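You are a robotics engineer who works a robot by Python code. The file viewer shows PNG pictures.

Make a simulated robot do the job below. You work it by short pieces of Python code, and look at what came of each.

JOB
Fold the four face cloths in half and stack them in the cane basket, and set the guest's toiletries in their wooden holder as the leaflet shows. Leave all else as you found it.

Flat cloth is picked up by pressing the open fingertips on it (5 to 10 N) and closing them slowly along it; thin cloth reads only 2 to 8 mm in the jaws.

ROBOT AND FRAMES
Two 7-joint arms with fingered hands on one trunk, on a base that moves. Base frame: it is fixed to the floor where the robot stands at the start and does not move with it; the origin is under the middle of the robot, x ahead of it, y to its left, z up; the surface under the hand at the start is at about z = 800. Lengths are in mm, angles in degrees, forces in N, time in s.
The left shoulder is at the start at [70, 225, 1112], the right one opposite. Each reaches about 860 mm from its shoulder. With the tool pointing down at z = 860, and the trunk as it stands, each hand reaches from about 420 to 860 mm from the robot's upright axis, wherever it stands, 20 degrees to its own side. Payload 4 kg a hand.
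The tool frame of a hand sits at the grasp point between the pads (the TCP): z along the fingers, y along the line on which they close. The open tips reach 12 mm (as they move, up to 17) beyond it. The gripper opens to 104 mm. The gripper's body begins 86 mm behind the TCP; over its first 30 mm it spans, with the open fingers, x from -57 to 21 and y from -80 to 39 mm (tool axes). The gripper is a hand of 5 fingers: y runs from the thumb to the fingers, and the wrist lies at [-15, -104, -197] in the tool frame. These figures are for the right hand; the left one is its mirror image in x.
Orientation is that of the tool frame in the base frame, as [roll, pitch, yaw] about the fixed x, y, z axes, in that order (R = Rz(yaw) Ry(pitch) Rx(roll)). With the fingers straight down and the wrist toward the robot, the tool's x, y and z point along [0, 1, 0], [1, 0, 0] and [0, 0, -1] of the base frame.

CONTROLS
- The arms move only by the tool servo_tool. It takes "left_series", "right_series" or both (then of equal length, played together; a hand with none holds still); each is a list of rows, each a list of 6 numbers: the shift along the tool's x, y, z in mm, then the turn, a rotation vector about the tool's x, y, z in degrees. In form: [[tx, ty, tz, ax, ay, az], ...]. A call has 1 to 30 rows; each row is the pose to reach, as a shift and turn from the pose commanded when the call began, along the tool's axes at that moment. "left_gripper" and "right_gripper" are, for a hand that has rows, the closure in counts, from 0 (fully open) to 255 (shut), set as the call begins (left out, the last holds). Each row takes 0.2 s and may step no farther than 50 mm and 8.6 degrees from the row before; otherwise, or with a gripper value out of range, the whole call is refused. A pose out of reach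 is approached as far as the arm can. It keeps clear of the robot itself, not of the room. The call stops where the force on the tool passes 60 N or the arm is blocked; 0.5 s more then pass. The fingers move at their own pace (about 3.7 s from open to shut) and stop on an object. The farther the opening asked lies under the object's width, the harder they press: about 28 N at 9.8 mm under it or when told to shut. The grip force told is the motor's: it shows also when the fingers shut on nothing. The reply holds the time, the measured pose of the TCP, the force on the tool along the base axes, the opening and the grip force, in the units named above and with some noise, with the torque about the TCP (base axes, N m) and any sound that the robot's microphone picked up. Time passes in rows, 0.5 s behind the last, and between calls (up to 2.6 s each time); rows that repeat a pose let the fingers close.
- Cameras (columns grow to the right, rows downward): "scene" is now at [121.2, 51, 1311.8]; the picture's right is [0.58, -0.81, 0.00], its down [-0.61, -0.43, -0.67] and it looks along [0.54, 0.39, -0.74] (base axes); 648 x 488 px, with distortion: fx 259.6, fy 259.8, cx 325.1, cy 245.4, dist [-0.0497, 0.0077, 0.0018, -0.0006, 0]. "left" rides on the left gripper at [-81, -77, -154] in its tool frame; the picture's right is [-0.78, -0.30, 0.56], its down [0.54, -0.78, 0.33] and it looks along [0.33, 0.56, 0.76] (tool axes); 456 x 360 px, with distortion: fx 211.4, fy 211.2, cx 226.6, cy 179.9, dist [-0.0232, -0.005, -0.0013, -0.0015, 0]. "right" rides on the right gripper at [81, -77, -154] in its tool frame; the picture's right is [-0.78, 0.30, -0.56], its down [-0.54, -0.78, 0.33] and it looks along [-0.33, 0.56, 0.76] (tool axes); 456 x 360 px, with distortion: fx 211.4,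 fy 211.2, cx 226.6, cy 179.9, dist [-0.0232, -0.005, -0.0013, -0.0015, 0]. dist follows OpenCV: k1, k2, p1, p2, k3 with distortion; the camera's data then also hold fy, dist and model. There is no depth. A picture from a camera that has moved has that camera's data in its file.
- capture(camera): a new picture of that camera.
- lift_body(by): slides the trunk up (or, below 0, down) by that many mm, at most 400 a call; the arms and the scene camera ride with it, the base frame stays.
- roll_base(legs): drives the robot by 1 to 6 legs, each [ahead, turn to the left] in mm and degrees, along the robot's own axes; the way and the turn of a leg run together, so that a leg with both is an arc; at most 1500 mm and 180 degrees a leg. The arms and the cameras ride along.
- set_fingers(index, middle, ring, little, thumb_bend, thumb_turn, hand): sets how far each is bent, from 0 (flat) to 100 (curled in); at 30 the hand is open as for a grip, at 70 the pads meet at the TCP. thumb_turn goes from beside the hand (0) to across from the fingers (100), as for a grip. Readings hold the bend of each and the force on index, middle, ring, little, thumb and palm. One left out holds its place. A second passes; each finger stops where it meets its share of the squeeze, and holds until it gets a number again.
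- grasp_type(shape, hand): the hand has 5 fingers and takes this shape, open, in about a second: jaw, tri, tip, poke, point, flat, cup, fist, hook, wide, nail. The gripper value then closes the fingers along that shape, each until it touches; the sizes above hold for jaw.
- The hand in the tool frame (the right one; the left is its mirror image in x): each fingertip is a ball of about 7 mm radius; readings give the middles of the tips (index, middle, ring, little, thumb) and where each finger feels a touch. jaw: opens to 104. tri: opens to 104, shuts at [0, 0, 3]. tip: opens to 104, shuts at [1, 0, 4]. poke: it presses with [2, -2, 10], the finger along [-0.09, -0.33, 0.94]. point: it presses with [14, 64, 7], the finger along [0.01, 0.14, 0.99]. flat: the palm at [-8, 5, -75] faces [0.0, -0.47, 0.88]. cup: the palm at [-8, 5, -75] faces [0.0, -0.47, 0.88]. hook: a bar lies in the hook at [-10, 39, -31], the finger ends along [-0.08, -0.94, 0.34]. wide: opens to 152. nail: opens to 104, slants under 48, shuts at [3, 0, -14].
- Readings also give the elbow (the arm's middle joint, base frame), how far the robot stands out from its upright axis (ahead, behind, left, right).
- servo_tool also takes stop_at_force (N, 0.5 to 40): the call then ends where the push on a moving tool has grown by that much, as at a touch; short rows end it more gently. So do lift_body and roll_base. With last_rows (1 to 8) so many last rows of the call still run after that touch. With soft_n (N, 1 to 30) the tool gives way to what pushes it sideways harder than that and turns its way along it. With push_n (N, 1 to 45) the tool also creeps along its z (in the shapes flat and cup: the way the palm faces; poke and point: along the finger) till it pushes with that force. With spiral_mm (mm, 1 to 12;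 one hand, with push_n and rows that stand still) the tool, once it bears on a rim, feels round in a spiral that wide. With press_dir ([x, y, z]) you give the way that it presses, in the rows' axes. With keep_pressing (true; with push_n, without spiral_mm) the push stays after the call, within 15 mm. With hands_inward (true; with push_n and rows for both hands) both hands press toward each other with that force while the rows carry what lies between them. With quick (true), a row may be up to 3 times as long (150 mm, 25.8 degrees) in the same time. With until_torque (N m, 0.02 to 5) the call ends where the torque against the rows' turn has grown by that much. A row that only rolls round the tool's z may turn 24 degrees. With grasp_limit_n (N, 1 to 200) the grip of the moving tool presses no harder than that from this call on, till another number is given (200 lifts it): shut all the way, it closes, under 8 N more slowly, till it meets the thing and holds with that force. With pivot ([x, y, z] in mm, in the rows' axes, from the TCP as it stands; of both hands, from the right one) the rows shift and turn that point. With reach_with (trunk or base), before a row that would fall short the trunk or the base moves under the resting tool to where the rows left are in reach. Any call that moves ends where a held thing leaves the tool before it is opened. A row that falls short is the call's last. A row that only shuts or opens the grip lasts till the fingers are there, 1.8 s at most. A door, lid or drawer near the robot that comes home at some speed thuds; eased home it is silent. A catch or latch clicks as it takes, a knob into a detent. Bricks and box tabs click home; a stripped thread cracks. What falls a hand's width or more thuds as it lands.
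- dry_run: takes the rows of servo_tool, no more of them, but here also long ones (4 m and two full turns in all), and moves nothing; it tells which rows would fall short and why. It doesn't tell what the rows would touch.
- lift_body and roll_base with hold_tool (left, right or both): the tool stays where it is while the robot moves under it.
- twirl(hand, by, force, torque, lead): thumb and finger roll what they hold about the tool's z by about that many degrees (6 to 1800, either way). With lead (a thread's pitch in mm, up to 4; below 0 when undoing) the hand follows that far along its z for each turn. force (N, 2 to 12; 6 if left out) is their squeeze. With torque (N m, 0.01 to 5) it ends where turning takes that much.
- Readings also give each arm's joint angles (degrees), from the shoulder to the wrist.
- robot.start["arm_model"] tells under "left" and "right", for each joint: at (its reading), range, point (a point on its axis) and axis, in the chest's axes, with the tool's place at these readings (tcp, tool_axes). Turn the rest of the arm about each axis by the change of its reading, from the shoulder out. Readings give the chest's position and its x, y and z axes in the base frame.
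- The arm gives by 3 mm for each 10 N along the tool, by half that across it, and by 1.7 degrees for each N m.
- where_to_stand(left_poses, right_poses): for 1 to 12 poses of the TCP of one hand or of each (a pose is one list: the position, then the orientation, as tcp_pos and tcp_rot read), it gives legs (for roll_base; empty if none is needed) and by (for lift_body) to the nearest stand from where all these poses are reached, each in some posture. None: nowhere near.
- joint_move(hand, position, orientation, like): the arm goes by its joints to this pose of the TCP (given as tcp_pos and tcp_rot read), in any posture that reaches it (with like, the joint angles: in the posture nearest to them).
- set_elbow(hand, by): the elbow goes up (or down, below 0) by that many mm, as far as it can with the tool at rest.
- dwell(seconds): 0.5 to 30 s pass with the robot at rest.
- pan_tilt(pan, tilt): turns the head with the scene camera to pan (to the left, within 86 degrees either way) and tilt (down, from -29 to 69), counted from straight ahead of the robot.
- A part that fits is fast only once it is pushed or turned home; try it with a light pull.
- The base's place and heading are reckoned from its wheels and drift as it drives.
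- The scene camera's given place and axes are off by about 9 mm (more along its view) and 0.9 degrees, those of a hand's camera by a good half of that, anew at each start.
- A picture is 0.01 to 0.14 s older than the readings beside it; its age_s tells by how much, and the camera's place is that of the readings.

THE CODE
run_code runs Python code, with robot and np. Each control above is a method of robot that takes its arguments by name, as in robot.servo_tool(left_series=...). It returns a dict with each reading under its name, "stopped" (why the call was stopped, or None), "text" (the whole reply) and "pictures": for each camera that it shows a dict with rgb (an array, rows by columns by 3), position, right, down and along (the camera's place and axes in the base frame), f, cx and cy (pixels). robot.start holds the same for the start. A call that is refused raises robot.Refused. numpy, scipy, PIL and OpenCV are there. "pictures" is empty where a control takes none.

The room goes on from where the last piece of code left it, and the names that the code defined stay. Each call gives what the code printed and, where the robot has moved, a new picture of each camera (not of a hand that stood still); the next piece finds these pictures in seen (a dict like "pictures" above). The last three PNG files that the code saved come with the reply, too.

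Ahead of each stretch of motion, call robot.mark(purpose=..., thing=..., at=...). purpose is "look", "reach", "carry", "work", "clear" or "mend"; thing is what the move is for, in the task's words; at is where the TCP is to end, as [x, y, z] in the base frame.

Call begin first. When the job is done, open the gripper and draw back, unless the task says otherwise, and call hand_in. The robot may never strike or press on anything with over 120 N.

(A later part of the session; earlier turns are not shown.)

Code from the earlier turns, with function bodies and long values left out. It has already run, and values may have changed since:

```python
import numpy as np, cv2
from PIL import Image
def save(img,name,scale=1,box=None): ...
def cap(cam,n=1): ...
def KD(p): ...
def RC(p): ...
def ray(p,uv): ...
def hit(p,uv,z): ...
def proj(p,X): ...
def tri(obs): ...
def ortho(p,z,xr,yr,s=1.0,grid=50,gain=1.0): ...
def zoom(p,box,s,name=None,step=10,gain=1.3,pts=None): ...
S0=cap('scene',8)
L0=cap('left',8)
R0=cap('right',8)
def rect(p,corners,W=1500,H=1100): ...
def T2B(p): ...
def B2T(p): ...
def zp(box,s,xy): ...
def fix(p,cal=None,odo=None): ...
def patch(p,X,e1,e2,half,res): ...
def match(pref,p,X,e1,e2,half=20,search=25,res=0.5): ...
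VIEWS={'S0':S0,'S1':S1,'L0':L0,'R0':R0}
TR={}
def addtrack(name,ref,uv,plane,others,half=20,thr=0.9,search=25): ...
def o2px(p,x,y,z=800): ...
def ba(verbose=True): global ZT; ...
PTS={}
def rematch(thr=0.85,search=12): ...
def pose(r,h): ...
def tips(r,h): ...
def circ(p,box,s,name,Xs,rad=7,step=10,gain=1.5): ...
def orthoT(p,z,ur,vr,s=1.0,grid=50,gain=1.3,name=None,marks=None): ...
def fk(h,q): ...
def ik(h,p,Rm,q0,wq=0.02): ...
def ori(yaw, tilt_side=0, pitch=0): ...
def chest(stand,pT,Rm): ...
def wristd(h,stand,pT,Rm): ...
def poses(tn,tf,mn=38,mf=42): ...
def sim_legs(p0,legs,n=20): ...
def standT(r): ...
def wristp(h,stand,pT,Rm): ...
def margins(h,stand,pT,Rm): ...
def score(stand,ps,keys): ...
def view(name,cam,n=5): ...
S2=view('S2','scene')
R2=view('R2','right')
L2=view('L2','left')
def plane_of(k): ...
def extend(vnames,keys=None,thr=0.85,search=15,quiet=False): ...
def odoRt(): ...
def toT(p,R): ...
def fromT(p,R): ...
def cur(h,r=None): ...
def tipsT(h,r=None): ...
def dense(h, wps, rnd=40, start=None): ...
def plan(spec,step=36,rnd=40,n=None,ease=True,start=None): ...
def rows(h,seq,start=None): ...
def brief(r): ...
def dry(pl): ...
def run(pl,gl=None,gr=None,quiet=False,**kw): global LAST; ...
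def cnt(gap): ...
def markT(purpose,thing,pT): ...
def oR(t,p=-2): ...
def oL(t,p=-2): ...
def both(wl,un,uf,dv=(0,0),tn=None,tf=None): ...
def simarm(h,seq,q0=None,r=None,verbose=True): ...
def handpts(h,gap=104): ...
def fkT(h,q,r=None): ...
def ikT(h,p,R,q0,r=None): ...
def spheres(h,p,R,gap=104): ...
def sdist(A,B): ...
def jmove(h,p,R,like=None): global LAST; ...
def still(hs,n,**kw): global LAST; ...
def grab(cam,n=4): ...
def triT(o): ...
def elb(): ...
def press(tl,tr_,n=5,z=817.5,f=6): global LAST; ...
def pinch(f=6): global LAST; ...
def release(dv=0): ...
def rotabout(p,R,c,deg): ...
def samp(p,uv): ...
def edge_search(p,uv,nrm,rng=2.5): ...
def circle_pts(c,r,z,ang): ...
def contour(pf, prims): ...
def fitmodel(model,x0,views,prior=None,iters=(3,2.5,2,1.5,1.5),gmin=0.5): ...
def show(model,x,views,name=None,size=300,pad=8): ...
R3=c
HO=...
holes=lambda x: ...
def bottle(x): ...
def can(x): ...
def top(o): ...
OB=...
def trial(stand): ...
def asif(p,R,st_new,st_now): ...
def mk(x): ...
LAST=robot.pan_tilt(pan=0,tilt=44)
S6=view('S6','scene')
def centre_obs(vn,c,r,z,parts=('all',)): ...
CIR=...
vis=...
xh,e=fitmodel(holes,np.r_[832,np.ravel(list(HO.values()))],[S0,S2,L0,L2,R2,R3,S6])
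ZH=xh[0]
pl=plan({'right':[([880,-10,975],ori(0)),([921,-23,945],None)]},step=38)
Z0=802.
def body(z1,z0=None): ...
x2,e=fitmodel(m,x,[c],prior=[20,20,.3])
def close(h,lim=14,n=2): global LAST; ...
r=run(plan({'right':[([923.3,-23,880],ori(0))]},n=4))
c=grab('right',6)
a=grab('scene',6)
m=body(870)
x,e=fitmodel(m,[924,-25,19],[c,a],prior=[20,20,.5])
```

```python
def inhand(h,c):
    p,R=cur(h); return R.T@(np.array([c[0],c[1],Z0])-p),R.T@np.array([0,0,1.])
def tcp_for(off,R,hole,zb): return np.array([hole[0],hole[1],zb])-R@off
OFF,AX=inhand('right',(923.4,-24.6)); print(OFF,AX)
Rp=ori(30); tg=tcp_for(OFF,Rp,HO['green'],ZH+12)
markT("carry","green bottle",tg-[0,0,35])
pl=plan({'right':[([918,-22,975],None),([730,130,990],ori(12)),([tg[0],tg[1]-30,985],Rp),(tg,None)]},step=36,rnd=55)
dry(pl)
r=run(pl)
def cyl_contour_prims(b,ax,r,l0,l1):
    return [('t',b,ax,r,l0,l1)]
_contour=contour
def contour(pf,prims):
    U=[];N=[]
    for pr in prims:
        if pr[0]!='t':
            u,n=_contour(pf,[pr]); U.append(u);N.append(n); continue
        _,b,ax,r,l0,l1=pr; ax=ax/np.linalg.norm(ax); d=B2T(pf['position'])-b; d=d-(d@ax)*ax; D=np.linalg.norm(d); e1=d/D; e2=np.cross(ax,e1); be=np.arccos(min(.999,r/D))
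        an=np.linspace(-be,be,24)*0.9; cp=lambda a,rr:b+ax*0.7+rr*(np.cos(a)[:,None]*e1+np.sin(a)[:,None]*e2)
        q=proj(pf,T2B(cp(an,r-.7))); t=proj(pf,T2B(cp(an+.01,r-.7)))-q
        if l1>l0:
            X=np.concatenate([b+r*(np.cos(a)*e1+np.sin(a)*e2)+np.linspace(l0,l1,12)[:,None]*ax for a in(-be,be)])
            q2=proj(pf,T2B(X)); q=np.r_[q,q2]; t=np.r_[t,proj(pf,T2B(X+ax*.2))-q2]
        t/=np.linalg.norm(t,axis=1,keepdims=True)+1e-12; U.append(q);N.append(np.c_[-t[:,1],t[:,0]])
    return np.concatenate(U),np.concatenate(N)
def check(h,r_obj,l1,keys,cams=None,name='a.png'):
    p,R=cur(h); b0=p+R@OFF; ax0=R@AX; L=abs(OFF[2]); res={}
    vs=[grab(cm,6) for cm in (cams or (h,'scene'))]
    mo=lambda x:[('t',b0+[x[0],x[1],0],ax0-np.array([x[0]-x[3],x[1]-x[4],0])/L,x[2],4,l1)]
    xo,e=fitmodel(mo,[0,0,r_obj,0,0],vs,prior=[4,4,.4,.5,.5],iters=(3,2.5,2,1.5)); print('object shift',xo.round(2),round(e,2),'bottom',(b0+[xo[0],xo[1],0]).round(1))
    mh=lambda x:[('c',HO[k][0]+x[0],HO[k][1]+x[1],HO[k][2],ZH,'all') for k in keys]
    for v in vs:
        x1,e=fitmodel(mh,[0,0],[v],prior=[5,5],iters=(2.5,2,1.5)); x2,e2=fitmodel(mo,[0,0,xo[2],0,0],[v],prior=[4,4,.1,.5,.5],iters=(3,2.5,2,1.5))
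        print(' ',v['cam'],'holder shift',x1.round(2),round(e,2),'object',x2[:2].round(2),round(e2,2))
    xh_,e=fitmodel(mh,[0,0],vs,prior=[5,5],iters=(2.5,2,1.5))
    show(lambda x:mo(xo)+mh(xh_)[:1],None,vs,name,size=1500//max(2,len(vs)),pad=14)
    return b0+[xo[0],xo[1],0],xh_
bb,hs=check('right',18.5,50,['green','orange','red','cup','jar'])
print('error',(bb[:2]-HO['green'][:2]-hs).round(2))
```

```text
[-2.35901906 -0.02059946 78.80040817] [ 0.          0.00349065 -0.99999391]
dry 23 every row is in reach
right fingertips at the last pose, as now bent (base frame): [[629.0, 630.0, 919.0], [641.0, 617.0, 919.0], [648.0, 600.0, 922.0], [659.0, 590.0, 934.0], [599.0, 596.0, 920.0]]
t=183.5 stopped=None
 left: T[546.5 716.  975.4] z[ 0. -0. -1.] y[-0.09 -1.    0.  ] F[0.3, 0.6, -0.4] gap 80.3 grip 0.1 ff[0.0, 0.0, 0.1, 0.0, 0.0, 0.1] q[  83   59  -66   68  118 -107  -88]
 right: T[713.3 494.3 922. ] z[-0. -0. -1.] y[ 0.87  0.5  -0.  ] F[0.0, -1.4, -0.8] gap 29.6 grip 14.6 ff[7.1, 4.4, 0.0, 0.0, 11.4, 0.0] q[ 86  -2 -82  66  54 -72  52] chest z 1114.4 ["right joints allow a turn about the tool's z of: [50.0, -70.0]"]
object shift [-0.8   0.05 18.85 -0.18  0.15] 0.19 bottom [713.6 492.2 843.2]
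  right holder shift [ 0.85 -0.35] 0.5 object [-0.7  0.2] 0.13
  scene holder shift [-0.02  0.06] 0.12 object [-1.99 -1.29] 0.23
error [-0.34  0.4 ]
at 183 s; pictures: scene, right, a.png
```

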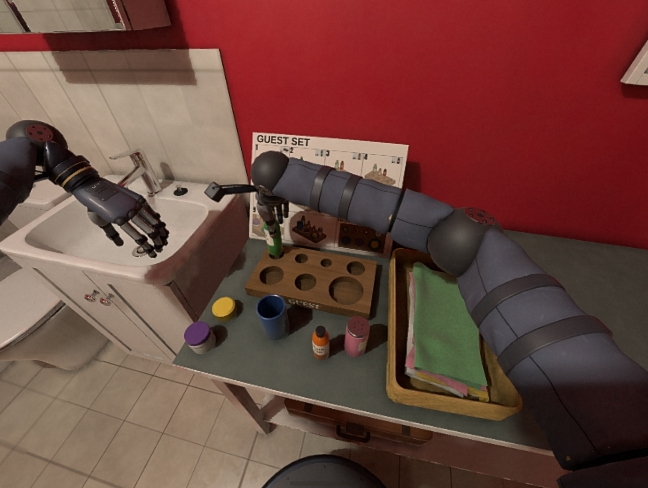

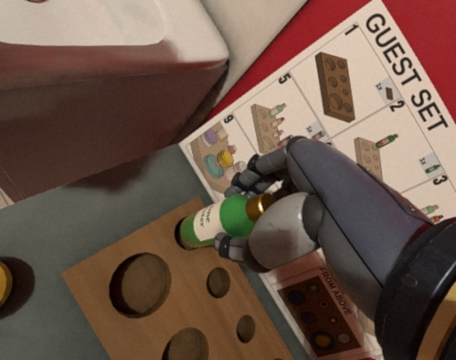

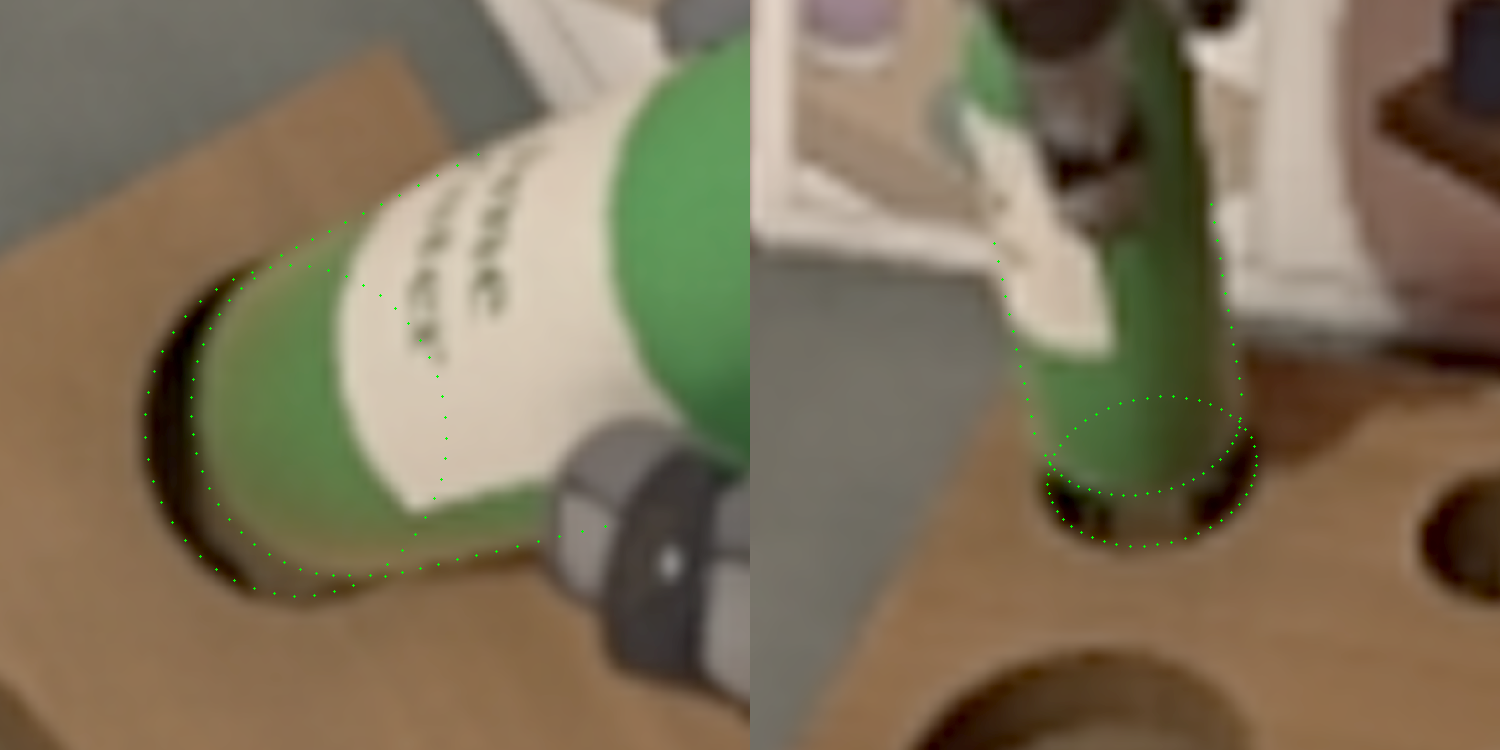

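```python
print(cur('right'))
print(OFF, AX)
print(HO, OB)
```

```text
(array([713.33847001, 494.27178987, 922.        ]), array([[-0.49873438,  0.86675356, -0.00151277],
       [ 0.86675488,  0.49873362, -0.00087046],
       [ 0.        , -0.00174533, -0.99999848]]))
[-2.35901906 -0.02059946 78.80040817] [ 0.          0.00349065 -0.99999391]
{'green': array([713.36900176, 491.99091988,  19.19636517]), 'orange': array([711.00005581, 421.8546519 ,  16.2607984 ]), 'red': array([708.96819802, 354.71275155,  13.85989819]), 'talc': array([706.39841603, 276.51581058,  22.68559736]), 'cup': array([640.65906045, 479.14779215,  29.65367417]), 'jar': array([637.87047739, 390.97283777,  25.74573684]), 'dish': array([634.5792788 , 290.80569802,  40.83727608])} {'green': [924.2, -25.5, 18.3, 900, 924], 'orange': [487.9, 317.6, 15.3, 880, 897], 'red': [852.4, 157.8, 13.3, 863, 879], 'talc': [515.7, 252, 22, 889, 889], 'cup': [521.8, 427.3, 28.3, 890, 890], 'jar': [455.4, 567.6, 25.5, 848.5, 848.5], 'dish': [854, 61, 39.5, 834, 834], 'soap': [534.3, 555.6, 25.3, 829, 829]}
at 183 s; pictures: none, as the robot has not moved
```

```python
p,R=cur('right')
tgt=p+[0.6,-0.5,-38]
markT('carry','green bottle',tgt)
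pl=plan({'right':[(p+[0.6,-0.5,-8],ori(30)),(tgt,ori(30))]},n=8,ease=False,rnd=2)
r=run(pl,stop_at_force=6)
p,R=cur('right'); print('bottom',p+R@OFF)
```

```text
t=185.8 stopped=stopped in row 8 (right hand): the force on the tool changed by as much as was asked; the commanded pose now lies on the row's line, as far along as the tool got
 left: T[545.8 715.8 975.6] z[ 0. -0. -1.] y[-0.09 -1.    0.  ] F[-0.5, 1.9, 2.3] gap 80.3 grip 0.0 ff[0.0, 0.1, 0.0, 0.0, 0.0, 0.0] q[  83   59  -66   68  118 -107  -88]
 right: T[713.4 493.6 890.5] z[-0. -0. -1.] y[ 0.87  0.5  -0.  ] F[-1.3, 0.3, 1.2] gap 29.9 grip 14.6 ff[7.4, 4.4, 0.1, 0.0, 12.2, 0.1] q[ 82  -2 -83  66  52 -69  53] chest z 1114.4 ["right joints allow a turn about the tool's z of: [50.0, -70.0]", "stopped in row 8 (right hand): the force on the tool changed by as much as was asked; the commanded pose now lies on the row's line, as far along as the tool got"]
bottom [714.46979086 491.52248357 811.6997478 ]
at 186 s; pictures: scene, right
```

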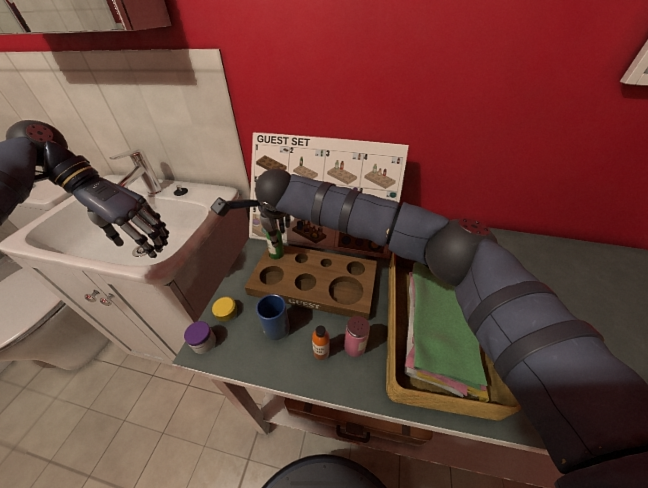

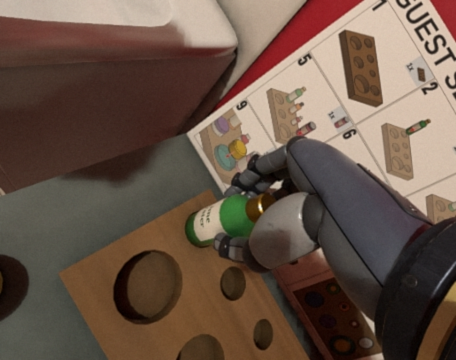

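```python
R7=grab('right',8); S7=grab('scene',8)
ims=[]
for z in (806,809,812,815):
    mo=lambda x:[('c',HO[k][0],HO[k][1],HO[k][2],zz,'all') for k in ('cup',) for zz in (ZH,z)]
    ims.append(show(mo,None,[R7],None,size=400,pad=6))
Image.fromarray(np.hstack(ims)).save('a.png')
zoom(R7,(90,170,300,360),5,'b.png')
print(LAST['text'])
```

```text
t: 185.8
left_tcp_pos: [412.6, 799.4, 975.6]
left_tcp_rot: [180.0, -0.1, 4.8]
left_force: [-0.5, 1.9, 2.3]
left_ft_torque: [0.06, -0.04, 0.03]
left_finger_gap: 80.3
left_gripper_force: 0.0
left_shape: jaw
left_bend: [40.0, 39.0, 39.0, 42.0, 39.0, 99.0]
left_finger forces: [0.0, 0.1, 0.0, 0.0, 0.0, 0.0]
left_fingertips: [[-6.2, 46.7, 4.7], [10.9, 46.8, 4.0], [26.5, 48.3, -0.1], [41.2, 45.8, -13.9], [-0.2, -47.5, 3.1]]
left_joint angles: [82.6, 58.6, -66.3, 68.5, 118.2, -107.1, -88.5]
left_elbow: [132.0, 812.0, 1098.0]
right_tcp_pos: [616.5, 610.0, 890.5]
right_tcp_rot: [-179.9, 0.0, 130.0]
right_force: [-1.3, 0.3, 1.2]
right_ft_torque: [-0.09, -0.05, -0.15]
right_finger_gap: 29.9
right_gripper_force: 14.6
right_shape: jaw
right_bend: [59.0, 58.0, 63.0, 62.0, 57.0, 100.0]
right_finger forces: [7.4, 4.4, 0.1, 0.0, 12.2, 0.1]
right_fingertips: [[5.8, 22.1, 4.2], [-11.3, 22.3, 3.4], [-27.8, 16.6, -0.8], [-42.4, 18.6, -11.1], [0.0, -23.6, 2.7]]
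right_touch: [[4.1, 16.8, 4.0], [-8.7, 18.1, 3.6], -, -, [-0.7, -19.4, 2.3]]
right_joint angles: [82.5, -1.8, -83.3, 65.7, 51.5, -69.4, 53.3]
right_elbow: [520.0, 222.0, 1074.0]
right joints allow a turn about the tool's z of: [50.0, -70.0]
trunk travel left (down, up): [-610.0, 330.0]
robot x, y, heading: [80.9, 254.7, 21.9]
stands out: [690.0, 270.0, 570.0, 310.0]
chest position: [78.7, 255.2, 1114.4]
chest axes: [[0.9277, 0.3733, 0.0003], [-0.3733, 0.9277, -0.0002], [-0.0003, 0.0001, 1.0]]
head pan, tilt: [0.0, 44.0]
stopped in row 8 (right hand): the force on the tool changed by as much as was asked; the commanded pose now lies on the row's line, as far along as the tool got
at 186 s; pictures: a.png, b.png
```

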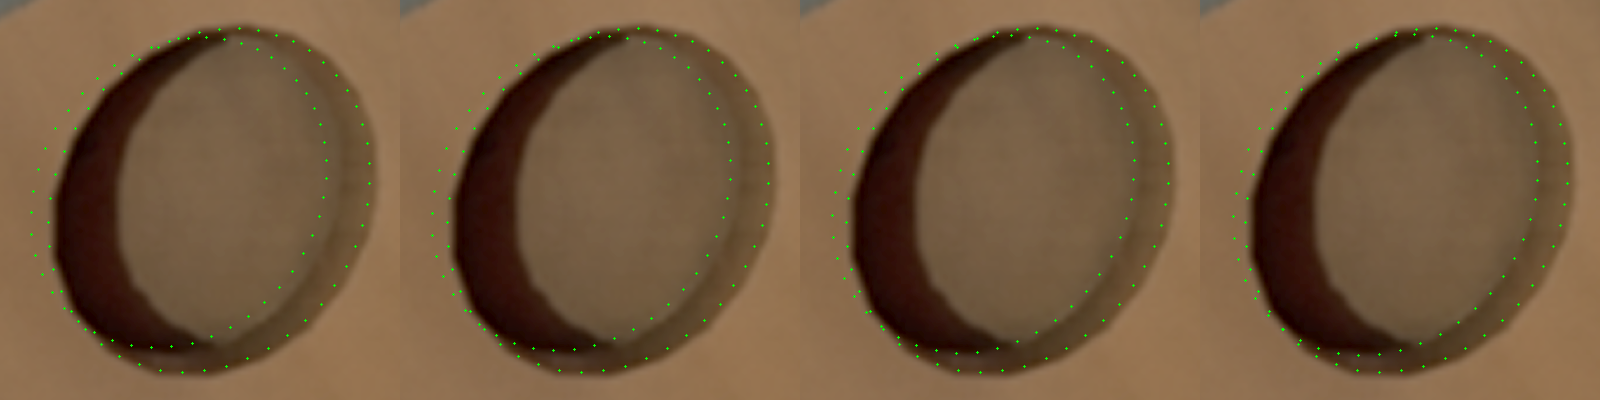

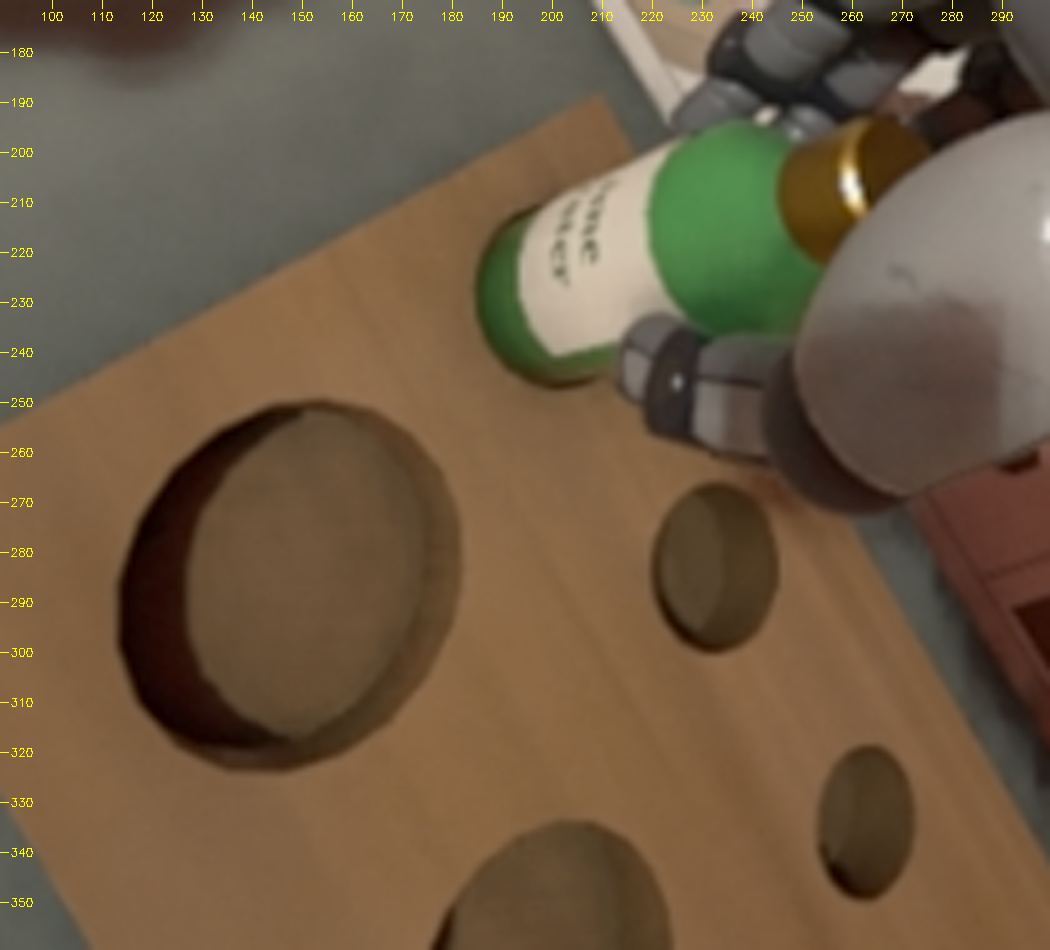

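```python
ZF=811.5
p,R=cur('right')
hov=np.array([487.9,317.6,925.])-ori(45)@np.array([-2,0,0.])
pl=plan({'right':[(p+[0,0,72],ori(30)),(hov+[30,25,35],ori(43)),(hov,ori(45))]},step=38,rnd=25)
print(dry(pl))
markT('clear','green bottle',p+[0,0,72])
r=run({'right':[(p,R)]*2},gr=cnt(52))
print(r['right_fingertips'])
```

```text
dry 12 every row is in reach
right fingertips at the last pose, as now bent (base frame): [[432.0, 420.0, 919.0], [446.0, 410.0, 919.0], [457.0, 396.0, 923.0], [471.0, 389.0, 935.0], [411.0, 378.0, 920.0]]
None
t=187.4 stopped=None
 left: T[546.4 715.9 975.5] z[ 0. -0. -1.] y[-0.09 -1.    0.  ] F[-0.5, 2.1, 1.9] gap 80.3 grip 0.0 ff[0.0, 0.0, 0.1, 0.1, 0.0, 0.0] q[  83   59  -66   68  118 -107  -88]
 right: T[714.  492.9 889.3] z[-0. -0. -1.] y[ 0.87  0.5  -0.  ] F[-0.8, -0.3, 0.4] gap 49.6 grip 0.0 ff[0.0, 0.0, 0.0, 0.0, 0.0, 0.0] q[ 82  -2 -83  66  52 -69  53] chest z 1114.4 ["right joints allow a turn about the tool's z of: [50.0, -70.0]"]
[[5.3, 32.8, 4.4], [-11.0, 32.6, 3.7], [-27.9, 32.8, -0.3], [-41.9, 35.7, -12.1], [0.8, -33.9, 2.1]]
at 187 s; pictures: scene, right
```

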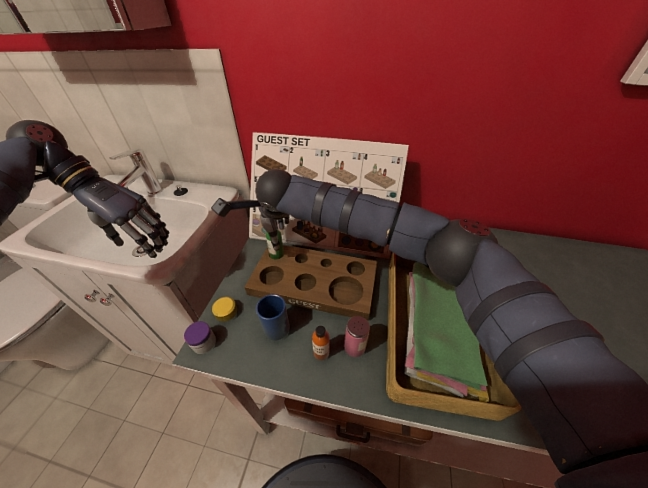

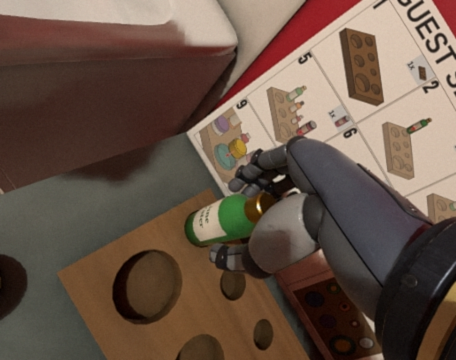

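```python
p,R=cur('right')
pl=plan({'right':[(p+[0,0,76],ori(30)),(hov+[30,25,35],ori(43)),(hov,ori(45))]},step=38,rnd=22)
markT('reach','orange bottle',hov)
r=run(pl)
R8=grab('right',6); S8=grab('scene',6)
x,e=fitmodel(body(872),[487.9,317.6,15.3],[R8,S8],prior=[5,5,.5]); print(x,e)
for v in (R8,S8): print(v['cam'],fitmodel(body(872),[487.9,317.6,x[2]],[v],prior=[5,5,.1]))
show(body(872),x,[R8,S8],'a.png',size=600,pad=20);
```

```text
t=190.9 stopped=None
 left: T[546.5 715.9 975.5] z[ 0. -0. -1.] y[-0.09 -1.    0.  ] F[0.0, 0.2, 0.2] gap 80.3 grip 0.1 ff[0.0, 0.0, 0.0, 0.0, 0.0, 0.1] q[  82   58  -66   68  118 -107  -88]
 right: T[487.3 319.2 923.9] z[ 0.  0. -1.] y[0.71 0.7  0.01] F[0.4, -0.8, -0.3] gap 49.6 grip 0.1 ff[0.0, 0.0, 0.0, 0.0, 0.1, 0.0] q[ 81  28 -81 137  53 -88  72] chest z 1114.7 ["right joints allow a turn about the tool's z of: [120.0, -240.0]"]
[488.52377284 319.12233271  16.7858785 ] 0.15775899767742307
right (array([488.82860913, 319.1408761 ,  16.79627084]), np.float64(0.12124143920556224))
scene (array([487.86177282, 318.98209338,  16.78464588]), np.float64(0.13820933815834452))
at 191 s; pictures: scene, right, a.png
```

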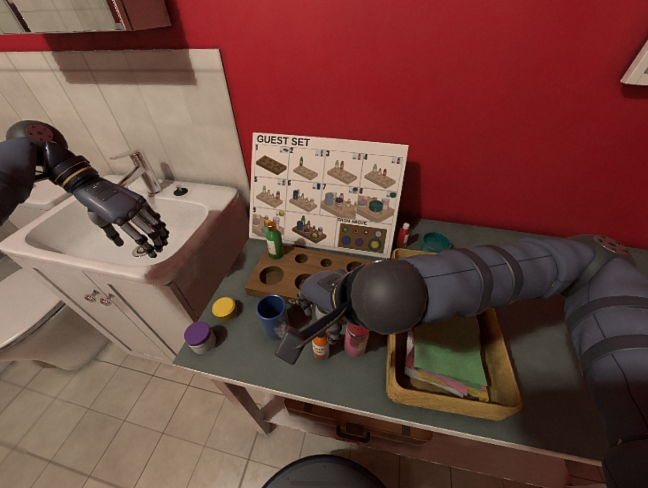

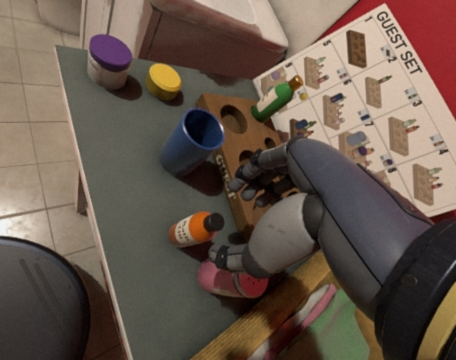

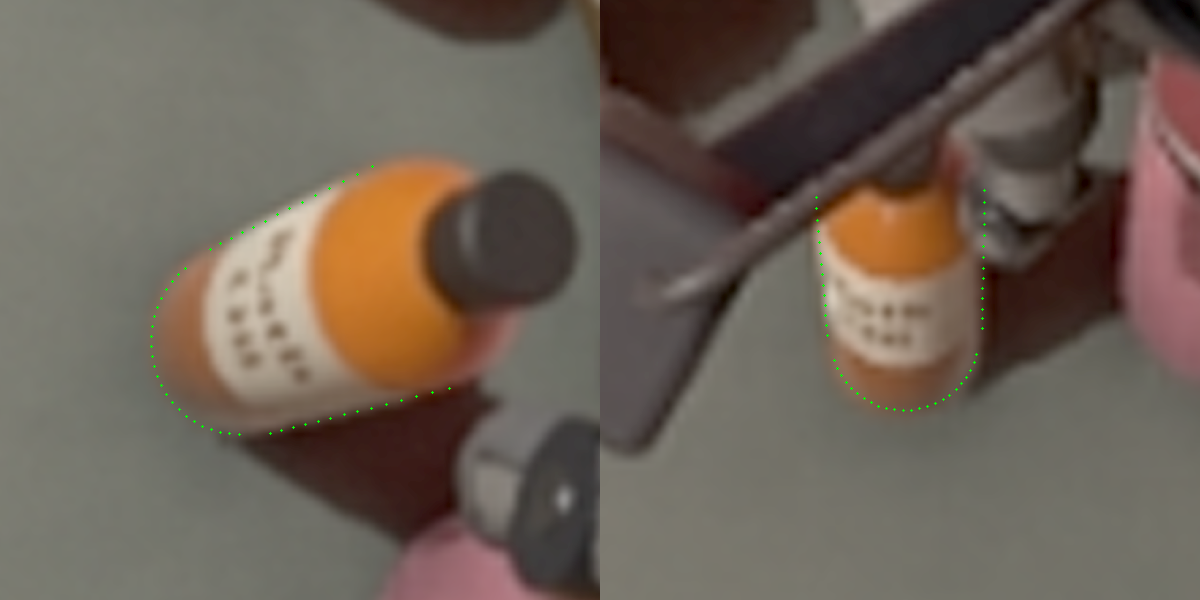

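```python
mo=lambda x:[('s',x[0],x[1],x[2],Z0+20,Z0+52)]
vs=[R8,S8,S7,S6]
x,e=fitmodel(mo,[488.5,319,15.8],vs,prior=[5,5,2]); print(x,e)
for v in vs: print(v['cam'],fitmodel(mo,x,[v],prior=[1,1,2]))
mm=lambda y:[('c',x[0],x[1],x[2],z,'near') for z in (Z0,850,860,870)]+[('c',x[0],x[1],9,z,'all') for z in (890,)]
show(mm,None,vs[:3],'a.png',size=520,pad=8);
```

```text
[488.03252063 319.13321749  16.82746542] 0.07467939391888856
right (array([488.03373769, 319.12325226,  16.79542157]), np.float64(0.05478949621203379))
scene (array([487.98256455, 319.3511076 ,  16.63223713]), np.float64(0.15759783103996441))
scene (array([488.04475339, 319.0768674 ,  16.93922624]), np.float64(0.052488125044796274))
scene (array([488.02572999, 319.15849818,  16.84345154]), np.float64(0.07553381315478194))
at 191 s; pictures: a.png
```

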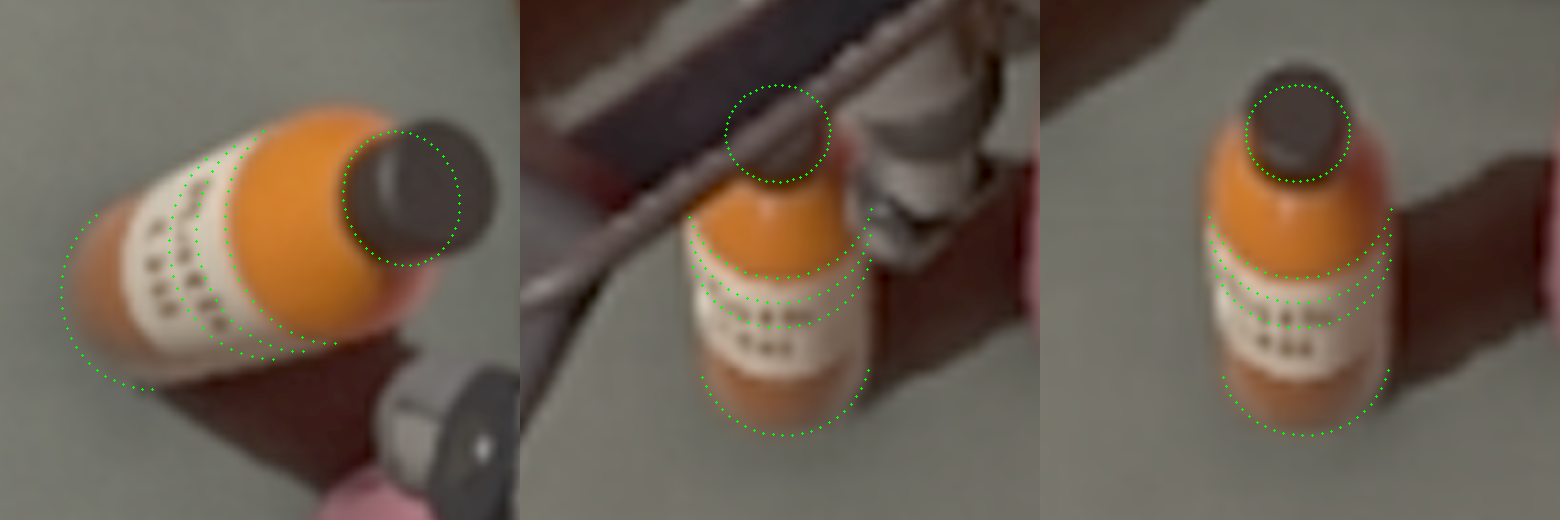

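```python
c=np.array([488.2,319.0])
g=np.r_[c,868.]-ori(45)@np.array([-2.3,0,0.])
markT('reach','orange bottle',g)
r=run(plan({'right':[(g,ori(45))]},n=3))
if not r['stopped']:
    close('right',14)
    OFF,AX=inhand('right',c); print(OFF,AX,LAST['right_touch'])
```

```text
t=192.0 stopped=None
 left: T[546.5 715.9 975.4] z[ 0. -0. -1.] y[-0.09 -1.    0.  ] F[-0.2, 0.2, 0.2] gap 80.3 grip 0.1 ff[0.0, 0.0, 0.1, 0.0, 0.1, 0.0] q[  82   58  -66   68  118 -107  -88]
 right: T[486.6 320.8 867.3] z[ 0.  0. -1.] y[0.7  0.71 0.  ] F[0.2, -0.8, -0.3] gap 49.6 grip 0.0 ff[0.0, 0.0, 0.1, 0.0, 0.1, 0.1] q[ 74  29 -87 136  42 -84  72] chest z 1114.7 ["right joints allow a turn about the tool's z of: [90.0, -240.0]"]
t=193.6 stopped=None
 left: T[546.4 715.8 975.5] z[ 0. -0. -1.] y[-0.09 -1.    0.  ] F[0.0, 0.3, 0.2] gap 80.3 grip 0.0 ff[0.1, 0.0, 0.1, 0.0, 0.0, 0.1] q[  82   58  -66   68  118 -107  -88]
 right: T[486.2 320.8 868.3] z[ 0.  0. -1.] y[0.7  0.71 0.01] F[0.1, -1.0, -0.4] gap 23.5 grip 13.9 ff[7.2, 4.7, 0.0, 0.0, 11.8, 0.0] q[ 75  29 -87 136  42 -84  72] chest z 1114.7 ["right joints allow a turn about the tool's z of: [90.0, -240.0]"]
[[5.4, 20.0, 3.8], [-11.4, 18.7, 4.9], [-27.7, 12.9, 1.0], [-42.3, 15.3, -11.3], [0.3, -19.6, 2.9]]
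[-2.61849242 -0.22105276 66.2997514 ] [-0.          0.00523596 -0.99998629] [[4.4, 16.0, 3.8], [-8.7, 13.9, 4.6], None, None, [-0.3, -14.9, 3.0]]
at 194 s; pictures: scene, right
```

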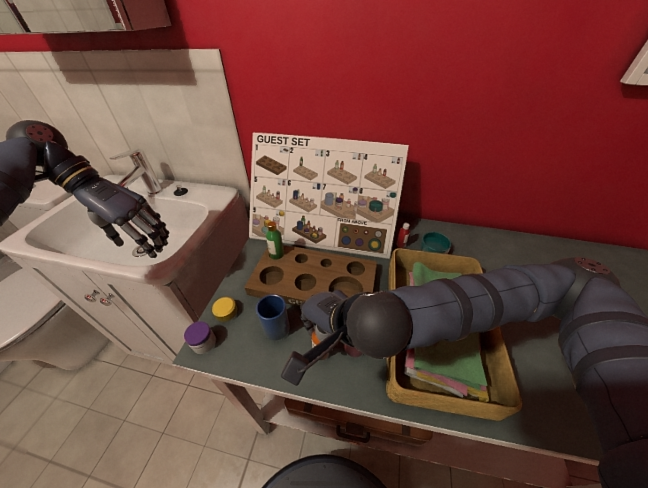

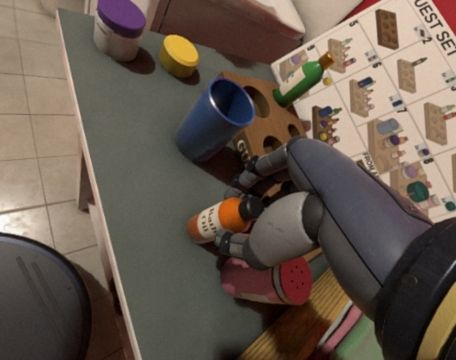

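```python
p,R=cur('right'); Rp=ori(20)
t=tcp_for(OFF,Rp,HO['orange'],ZH+10)
markT('carry','orange bottle',t)
pl=plan({'right':[(p+[5,2,62],R),(t+[-8,-4,28],Rp),(t,Rp)]},step=34,rnd=28)
r=run(pl)
bb,hs=check('right',16.3,50,['orange','red','cup','jar'])
print('err',bb[:2]-HO['orange'][:2]-hs)
```

```text
t=196.4 stopped=None
 left: T[546.5 715.8 975.5] z[ 0. -0. -1.] y[-0.09 -1.    0.  ] F[-0.5, 0.8, -0.8] gap 80.3 grip 0.1 ff[0.1, 0.0, 0.0, 0.1, 0.0, 0.0] q[  82   58  -66   68  118 -108  -88]
 right: T[710.5 424.5 906. ] z[-0.01 -0.   -1.  ] y[ 0.94  0.34 -0.01] F[-1.3, -1.0, -0.9] gap 22.9 grip 14.3 ff[7.2, 4.9, 0.0, 0.0, 12.0, 0.0] q[ 83   8 -82  81  50 -79  65] chest z 1113.5 ["right joints allow a turn about the tool's z of: [70.0, -110.0]"]
object shift [-0.58  0.38 15.8  -0.    2.44] 0.2 bottom [710.1 422.  839.7]
  right holder shift [ 0.51 -0.61] 0.44 object [-0.58  0.47] 0.18
  scene holder shift [-0.1   0.02] 0.1 object [-11.21  -3.9 ] 0.12
err [-1.34279728  0.58498828]
at 196 s; pictures: scene, right, a.png
```

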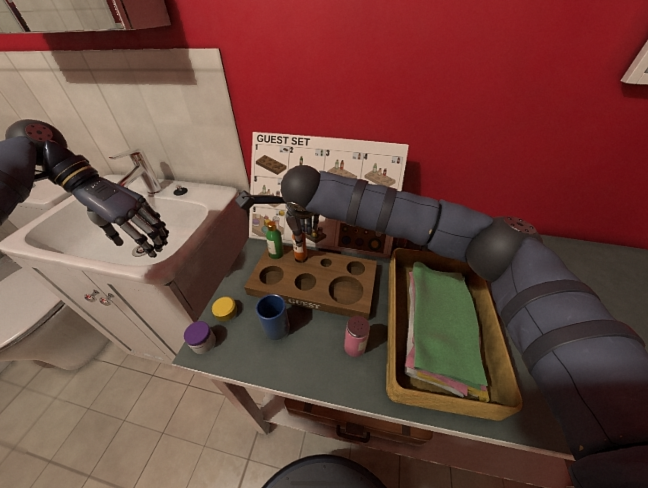

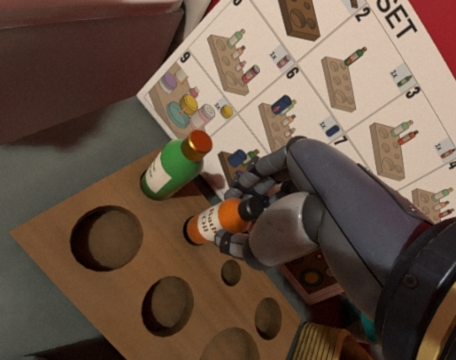

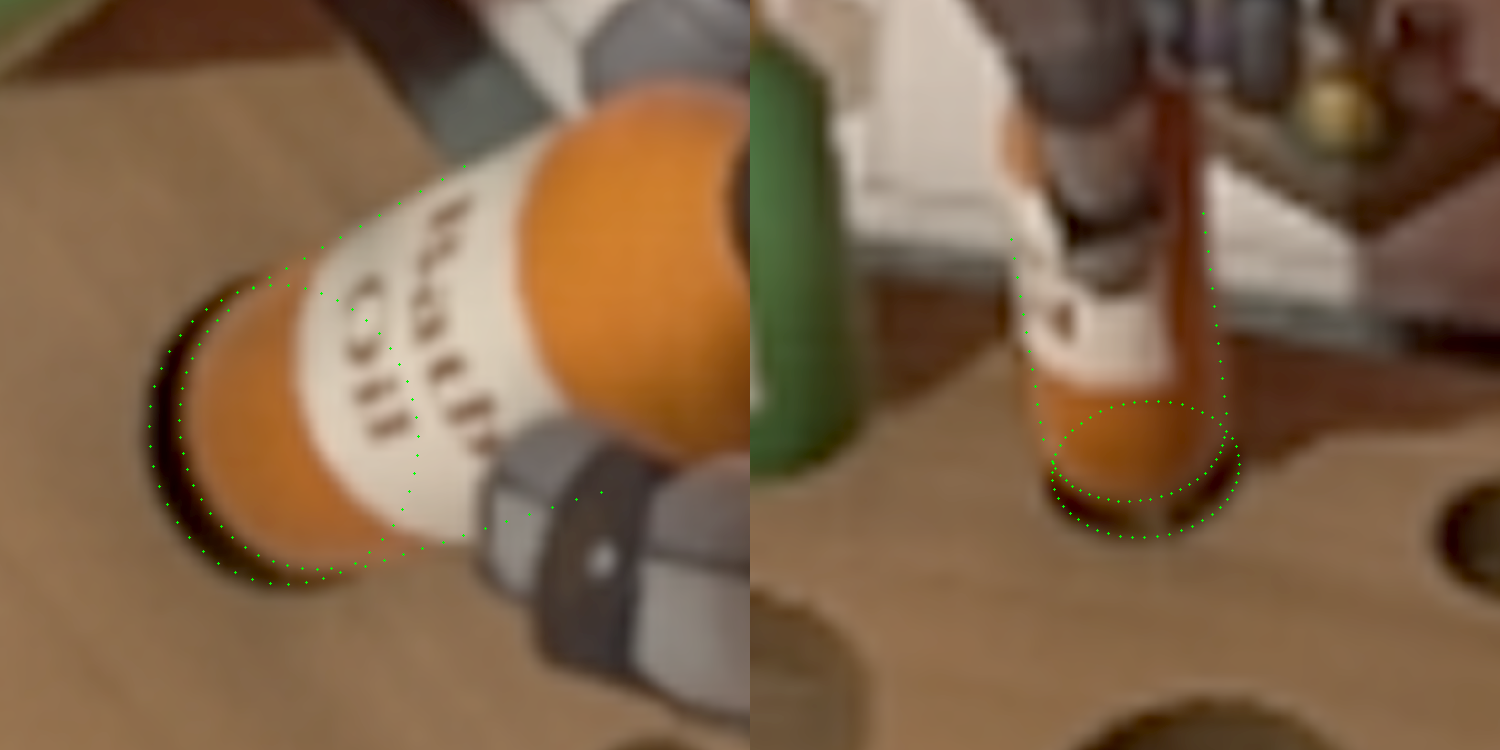

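```python
def insert(h,thing,d,Rp,extra=2.5,n=6,f=6,zf=None):
    p,R=cur(h); b=p+R@OFF; dz=b[2]-(ZF if zf is None else zf)+extra
    tgt=p+[d[0],d[1],-dz]
    markT('carry',thing,tgt+[0,0,extra])
    pl=plan({h:[(p+[d[0],d[1],-min(4,(b[2]-ZH)/2)],Rp),(tgt,Rp)]},n=n,ease=False,rnd=1)
    r=run(pl,stop_at_force=f)
    p,R=cur(h); b=p+R@OFF; print('bottom',b.round(1)); return b
b=insert('right','orange bottle',(0.7,-0.5),ori(20))
```

```text
t=198.0 stopped=None
 left: T[545.8 715.6 976. ] z[ 0. -0. -1.] y[-0.09 -1.    0.  ] F[0.5, 0.8, -0.8] gap 80.3 grip 0.0 ff[0.0, 0.0, 0.0, 0.1, 0.1, 0.1] q[  82   58  -66   68  118 -108  -88]
 right: T[711.1 424.1 877.7] z[ 0. -0. -1.] y[0.94 0.34 0.  ] F[-1.3, -2.1, 2.9] gap 23.2 grip 13.7 ff[7.3, 5.3, 0.0, 0.0, 12.9, 0.1] q[ 80   9 -84  81  46 -77  66] chest z 1113.6 ["right joints allow a turn about the tool's z of: [70.0, -110.0]"]
bottom [712.1 421.5 811.4]
at 198 s; pictures: scene, right
```

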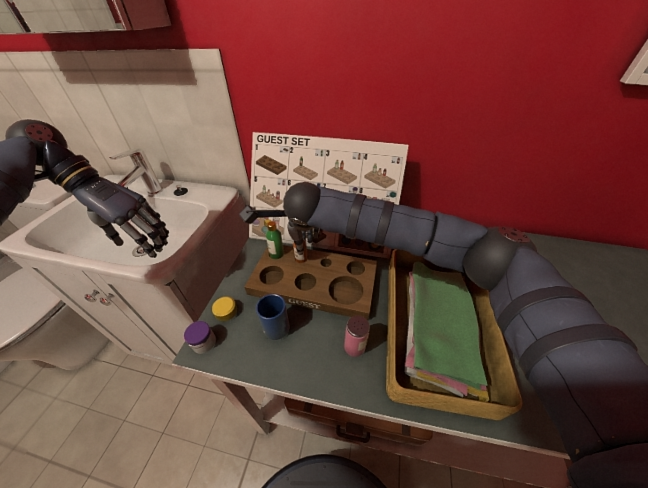

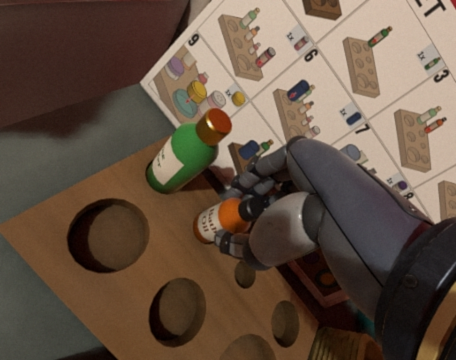

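```python
def cylpts(u,v,r,z0,z1):
    an=np.linspace(0,2*np.pi,24,endpoint=False); P=[]
    for z in np.r_[np.arange(z0,z1,6),z1]: P+= [[u+r*np.cos(a),v+r*np.sin(a),z,0] for a in an]
    P+=[[u+r/2*np.cos(a),v+r/2*np.sin(a),z1,0] for a in an[::2]]
    return np.array(P)
def botpts(u,v,r,zs,rc,zt): return np.r_[cylpts(u,v,r,Z0,zs),cylpts(u,v,rc,zs,zt)]
ENV={'leaflet':np.array([[835+(z-900)*0.55,v,z,0] for z in np.arange(805,1075,6) for v in np.arange(187,609,6)]),
 'basket':np.array([[u,v,873,0] for u in np.arange(427,765,5) for v in (-23,186)]+[[u,v,873,0] for v in np.arange(-23,187,5) for u in (427,764)]),
 'wall':np.array([[988,v,z,0] for v in np.arange(-100,300,10) for z in np.arange(802,1100,10)]),
 'green':botpts(*HO['green'][:2],18.5,912,11,934),'orange':botpts(*HO['orange'][:2],16,890,9.5,907),
 'red':botpts(852.4,157.8,13.3,863,8,879),'talc':cylpts(514.9,252.3,22,Z0,889),'cup':cylpts(520.7,428,30,Z0,890),'jar':cylpts(455.9,570.8,26,Z0,847),'dish':cylpts(853.6,61.2,40,Z0,833),'soap':cylpts(534.6,557.7,25.5,Z0,827)}
def clr(h,seq,gap,skip=(),extra=None):
    out={}
    for k,P in ENV.items():
        if k in skip: continue
        d=[sdist(spheres(h,p,R,gap) if extra is None else np.r_[spheres(h,p,R,gap),np.c_[p+extra[:,:3]@R.T,extra[:,3]]],P) for p,R in seq]
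        if min(d)<45: out[k]=(round(min(d)),int(np.argmin(d)))
    return out
p,R=cur('right')
hov=np.array([852.4,157.8,905.])-ori(-20)@np.array([-2.3,0,0.])
pl=plan({'right':[(p+[0,0,62],ori(20)),(np.array([765,185,945.]),ori(-15)),(hov+[-10,0,22],ori(-20)),(hov,ori(-20))]},step=38,rnd=30)
dry(pl); print(clr('right',pl['right'],45))
g=hov+[0,0,-52]; print(clr('right',[(g,ori(-20))],45))
for yw in (-40,-30,-20,-10,0): print(yw,clr('right',[(g,ori(yw))],43))
```

```text
dry 13 every row is in reach
right fingertips at the last pose, as now bent (base frame): [[833.0, 308.0, 898.0], [828.0, 291.0, 898.0], [820.0, 275.0, 902.0], [820.0, 260.0, 914.0], [792.0, 309.0, 900.0]]
{'leaflet': (10, 12), 'green': (28, 0), 'orange': (3, 0), 'red': (21, 12)}
{'leaflet': (2, 0), 'basket': (40, 0), 'red': (6, 0), 'dish': (19, 0)}
-40 {'leaflet': (-7, 0), 'red': (5, 0), 'dish': (15, 0)}
-30 {'leaflet': (-3, 0), 'basket': (44, 0), 'red': (5, 0), 'dish': (17, 0)}
-20 {'leaflet': (2, 0), 'basket': (41, 0), 'red': (5, 0), 'dish': (19, 0)}
-10 {'leaflet': (3, 0), 'basket': (39, 0), 'red': (5, 0), 'dish': (22, 0)}
0 {'leaflet': (1, 0), 'basket': (39, 0), 'red': (5, 0), 'dish': (25, 0)}
at 198 s; pictures: scene
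```

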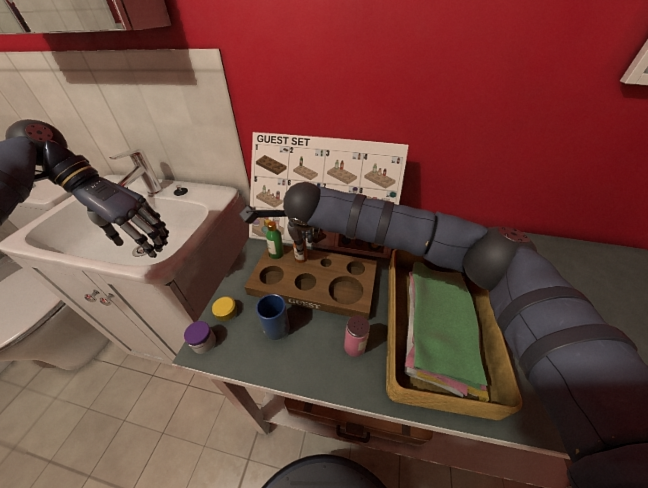

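```python
for tl in (0,8,14):
  for yw in (-20,-10,0,10):
    Rg=ori(yw,tl); g=np.array([852.4,157.8,853.])-Rg@np.array([-2.3,0,0.])
    print(tl,yw,clr('right',[(g+[0,0,dz],Rg) for dz in (0,15,30,45,60)],43))
Rg=ori(-5,12)
hov=np.array([852.4,157.8,905.])-Rg@np.array([-2.3,0,0.])
pl=plan({'right':[(p+[0,0,62],ori(20)),(np.array([765,180,945.]),ori(0,10)),(hov+[-10,-3,22],Rg),(hov,Rg)]},step=38,rnd=30)
dry(pl); print(clr('right',pl['right'],45))
```

```text
0 -20 {'leaflet': (2, 0), 'basket': (41, 0), 'red': (5, 0), 'dish': (19, 0)}
0 -10 {'leaflet': (3, 1), 'basket': (39, 0), 'red': (5, 0), 'dish': (22, 0)}
0 0 {'leaflet': (1, 0), 'basket': (38, 0), 'red': (5, 0), 'dish': (25, 0)}
0 10 {'leaflet': (-1, 0), 'basket': (38, 0), 'red': (5, 0), 'dish': (30, 0)}
8 -20 {'leaflet': (5, 0), 'basket': (39, 0), 'red': (5, 0), 'dish': (14, 0)}
8 -10 {'leaflet': (11, 0), 'basket': (38, 0), 'red': (5, 0), 'dish': (16, 0)}
8 0 {'leaflet': (14, 1), 'basket': (38, 0), 'red': (5, 1), 'dish': (20, 0)}
8 10 {'leaflet': (12, 1), 'basket': (39, 0), 'red': (5, 0), 'dish': (26, 0)}
14 -20 {'leaflet': (7, 2), 'basket': (37, 0), 'red': (5, 1), 'dish': (9, 0)}
14 -10 {'leaflet': (11, 2), 'basket': (37, 0), 'red': (5, 1), 'dish': (12, 0)}
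14 0 {'leaflet': (16, 2), 'basket': (38, 0), 'red': (5, 1), 'dish': (17, 0)}
14 10 {'leaflet': (20, 4), 'basket': (39, 0), 'red': (5, 1), 'dish': (23, 0)}
dry 13 every row is in reach
right fingertips at the last pose, as now bent (base frame): [[831.0, 314.0, 900.0], [831.0, 297.0, 897.0], [827.0, 279.0, 897.0], [831.0, 262.0, 906.0], [791.0, 304.0, 900.0]]
{'leaflet': (11, 10), 'green': (28, 0), 'orange': (3, 0), 'red': (20, 12)}
at 198 s; pictures: scene
```

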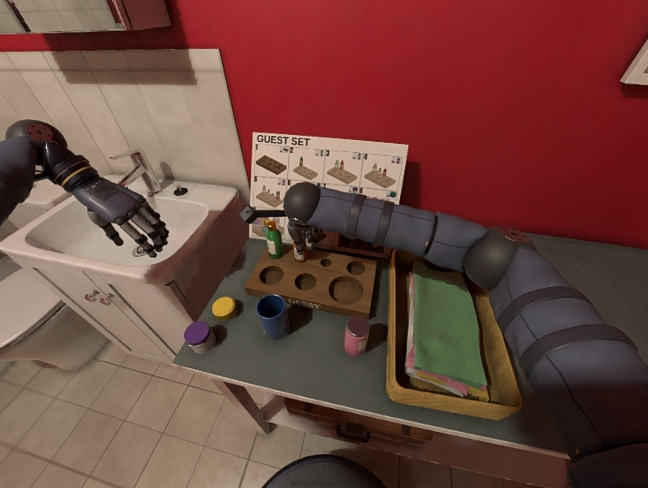

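```python
Rg=ori(0,8)
hov=np.array([852.4,157.8,903.])-Rg@np.array([-2.3,0,0.])
p,R=cur('right')
markT('clear','orange bottle',p+[0,0,62])
r=run({'right':[(p,R)]*2},gr=cnt(46))
if not r['stopped'] and r['right_finger_gap']>38:
    p,R=cur('right')
    pl=plan({'right':[(p+[0,0,64],ori(20)),(np.array([765,165,942.]),Rg),(hov+[-8,-2,18],Rg),(hov,Rg)]},step=38,rnd=28)
    c_=clr('right',pl['right'],45); print(c_)
    if c_['leaflet'][0]>10:
        markT('reach','red bottle',hov)
        r=run(pl)
        R9=grab('right',6); S9=grab('scene',6)
        x,e=fitmodel(body(855),[852.4,157.8,13.3],[R9,S8],prior=[5,5,.5]); print(x,e)
        for v in (R9,S8): print(v['cam'],fitmodel(body(855),[852.4,157.8,x[2]],[v],prior=[5,5,.1]))
        show(body(855),x,[R9,S8],'a.png',size=600,pad=20);
```

```text
t=199.9 stopped=None
 left: T[546.4 715.8 975.5] z[ 0. -0. -1.] y[-0.09 -1.    0.  ] F[-0.1, 0.3, -1.1] gap 80.3 grip 0.0 ff[0.1, 0.1, 0.0, 0.1, 0.0, 0.0] q[  82   58  -66   68  118 -108  -88]
 right: T[711.2 424.3 877.5] z[ 0. -0. -1.] y[ 0.94  0.34 -0.  ] F[-0.7, -1.2, -0.3] gap 44.1 grip 0.2 ff[0.1, 0.1, 0.0, 0.0, 0.1, 0.0] q[ 80   9 -84  81  46 -77  66] chest z 1113.5 ["right joints allow a turn about the tool's z of: [70.0, -110.0]"]
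{'leaflet': (10, 10), 'green': (28, 0), 'orange': (3, 0), 'red': (19, 12)}
at 200 s; pictures: scene, right
```

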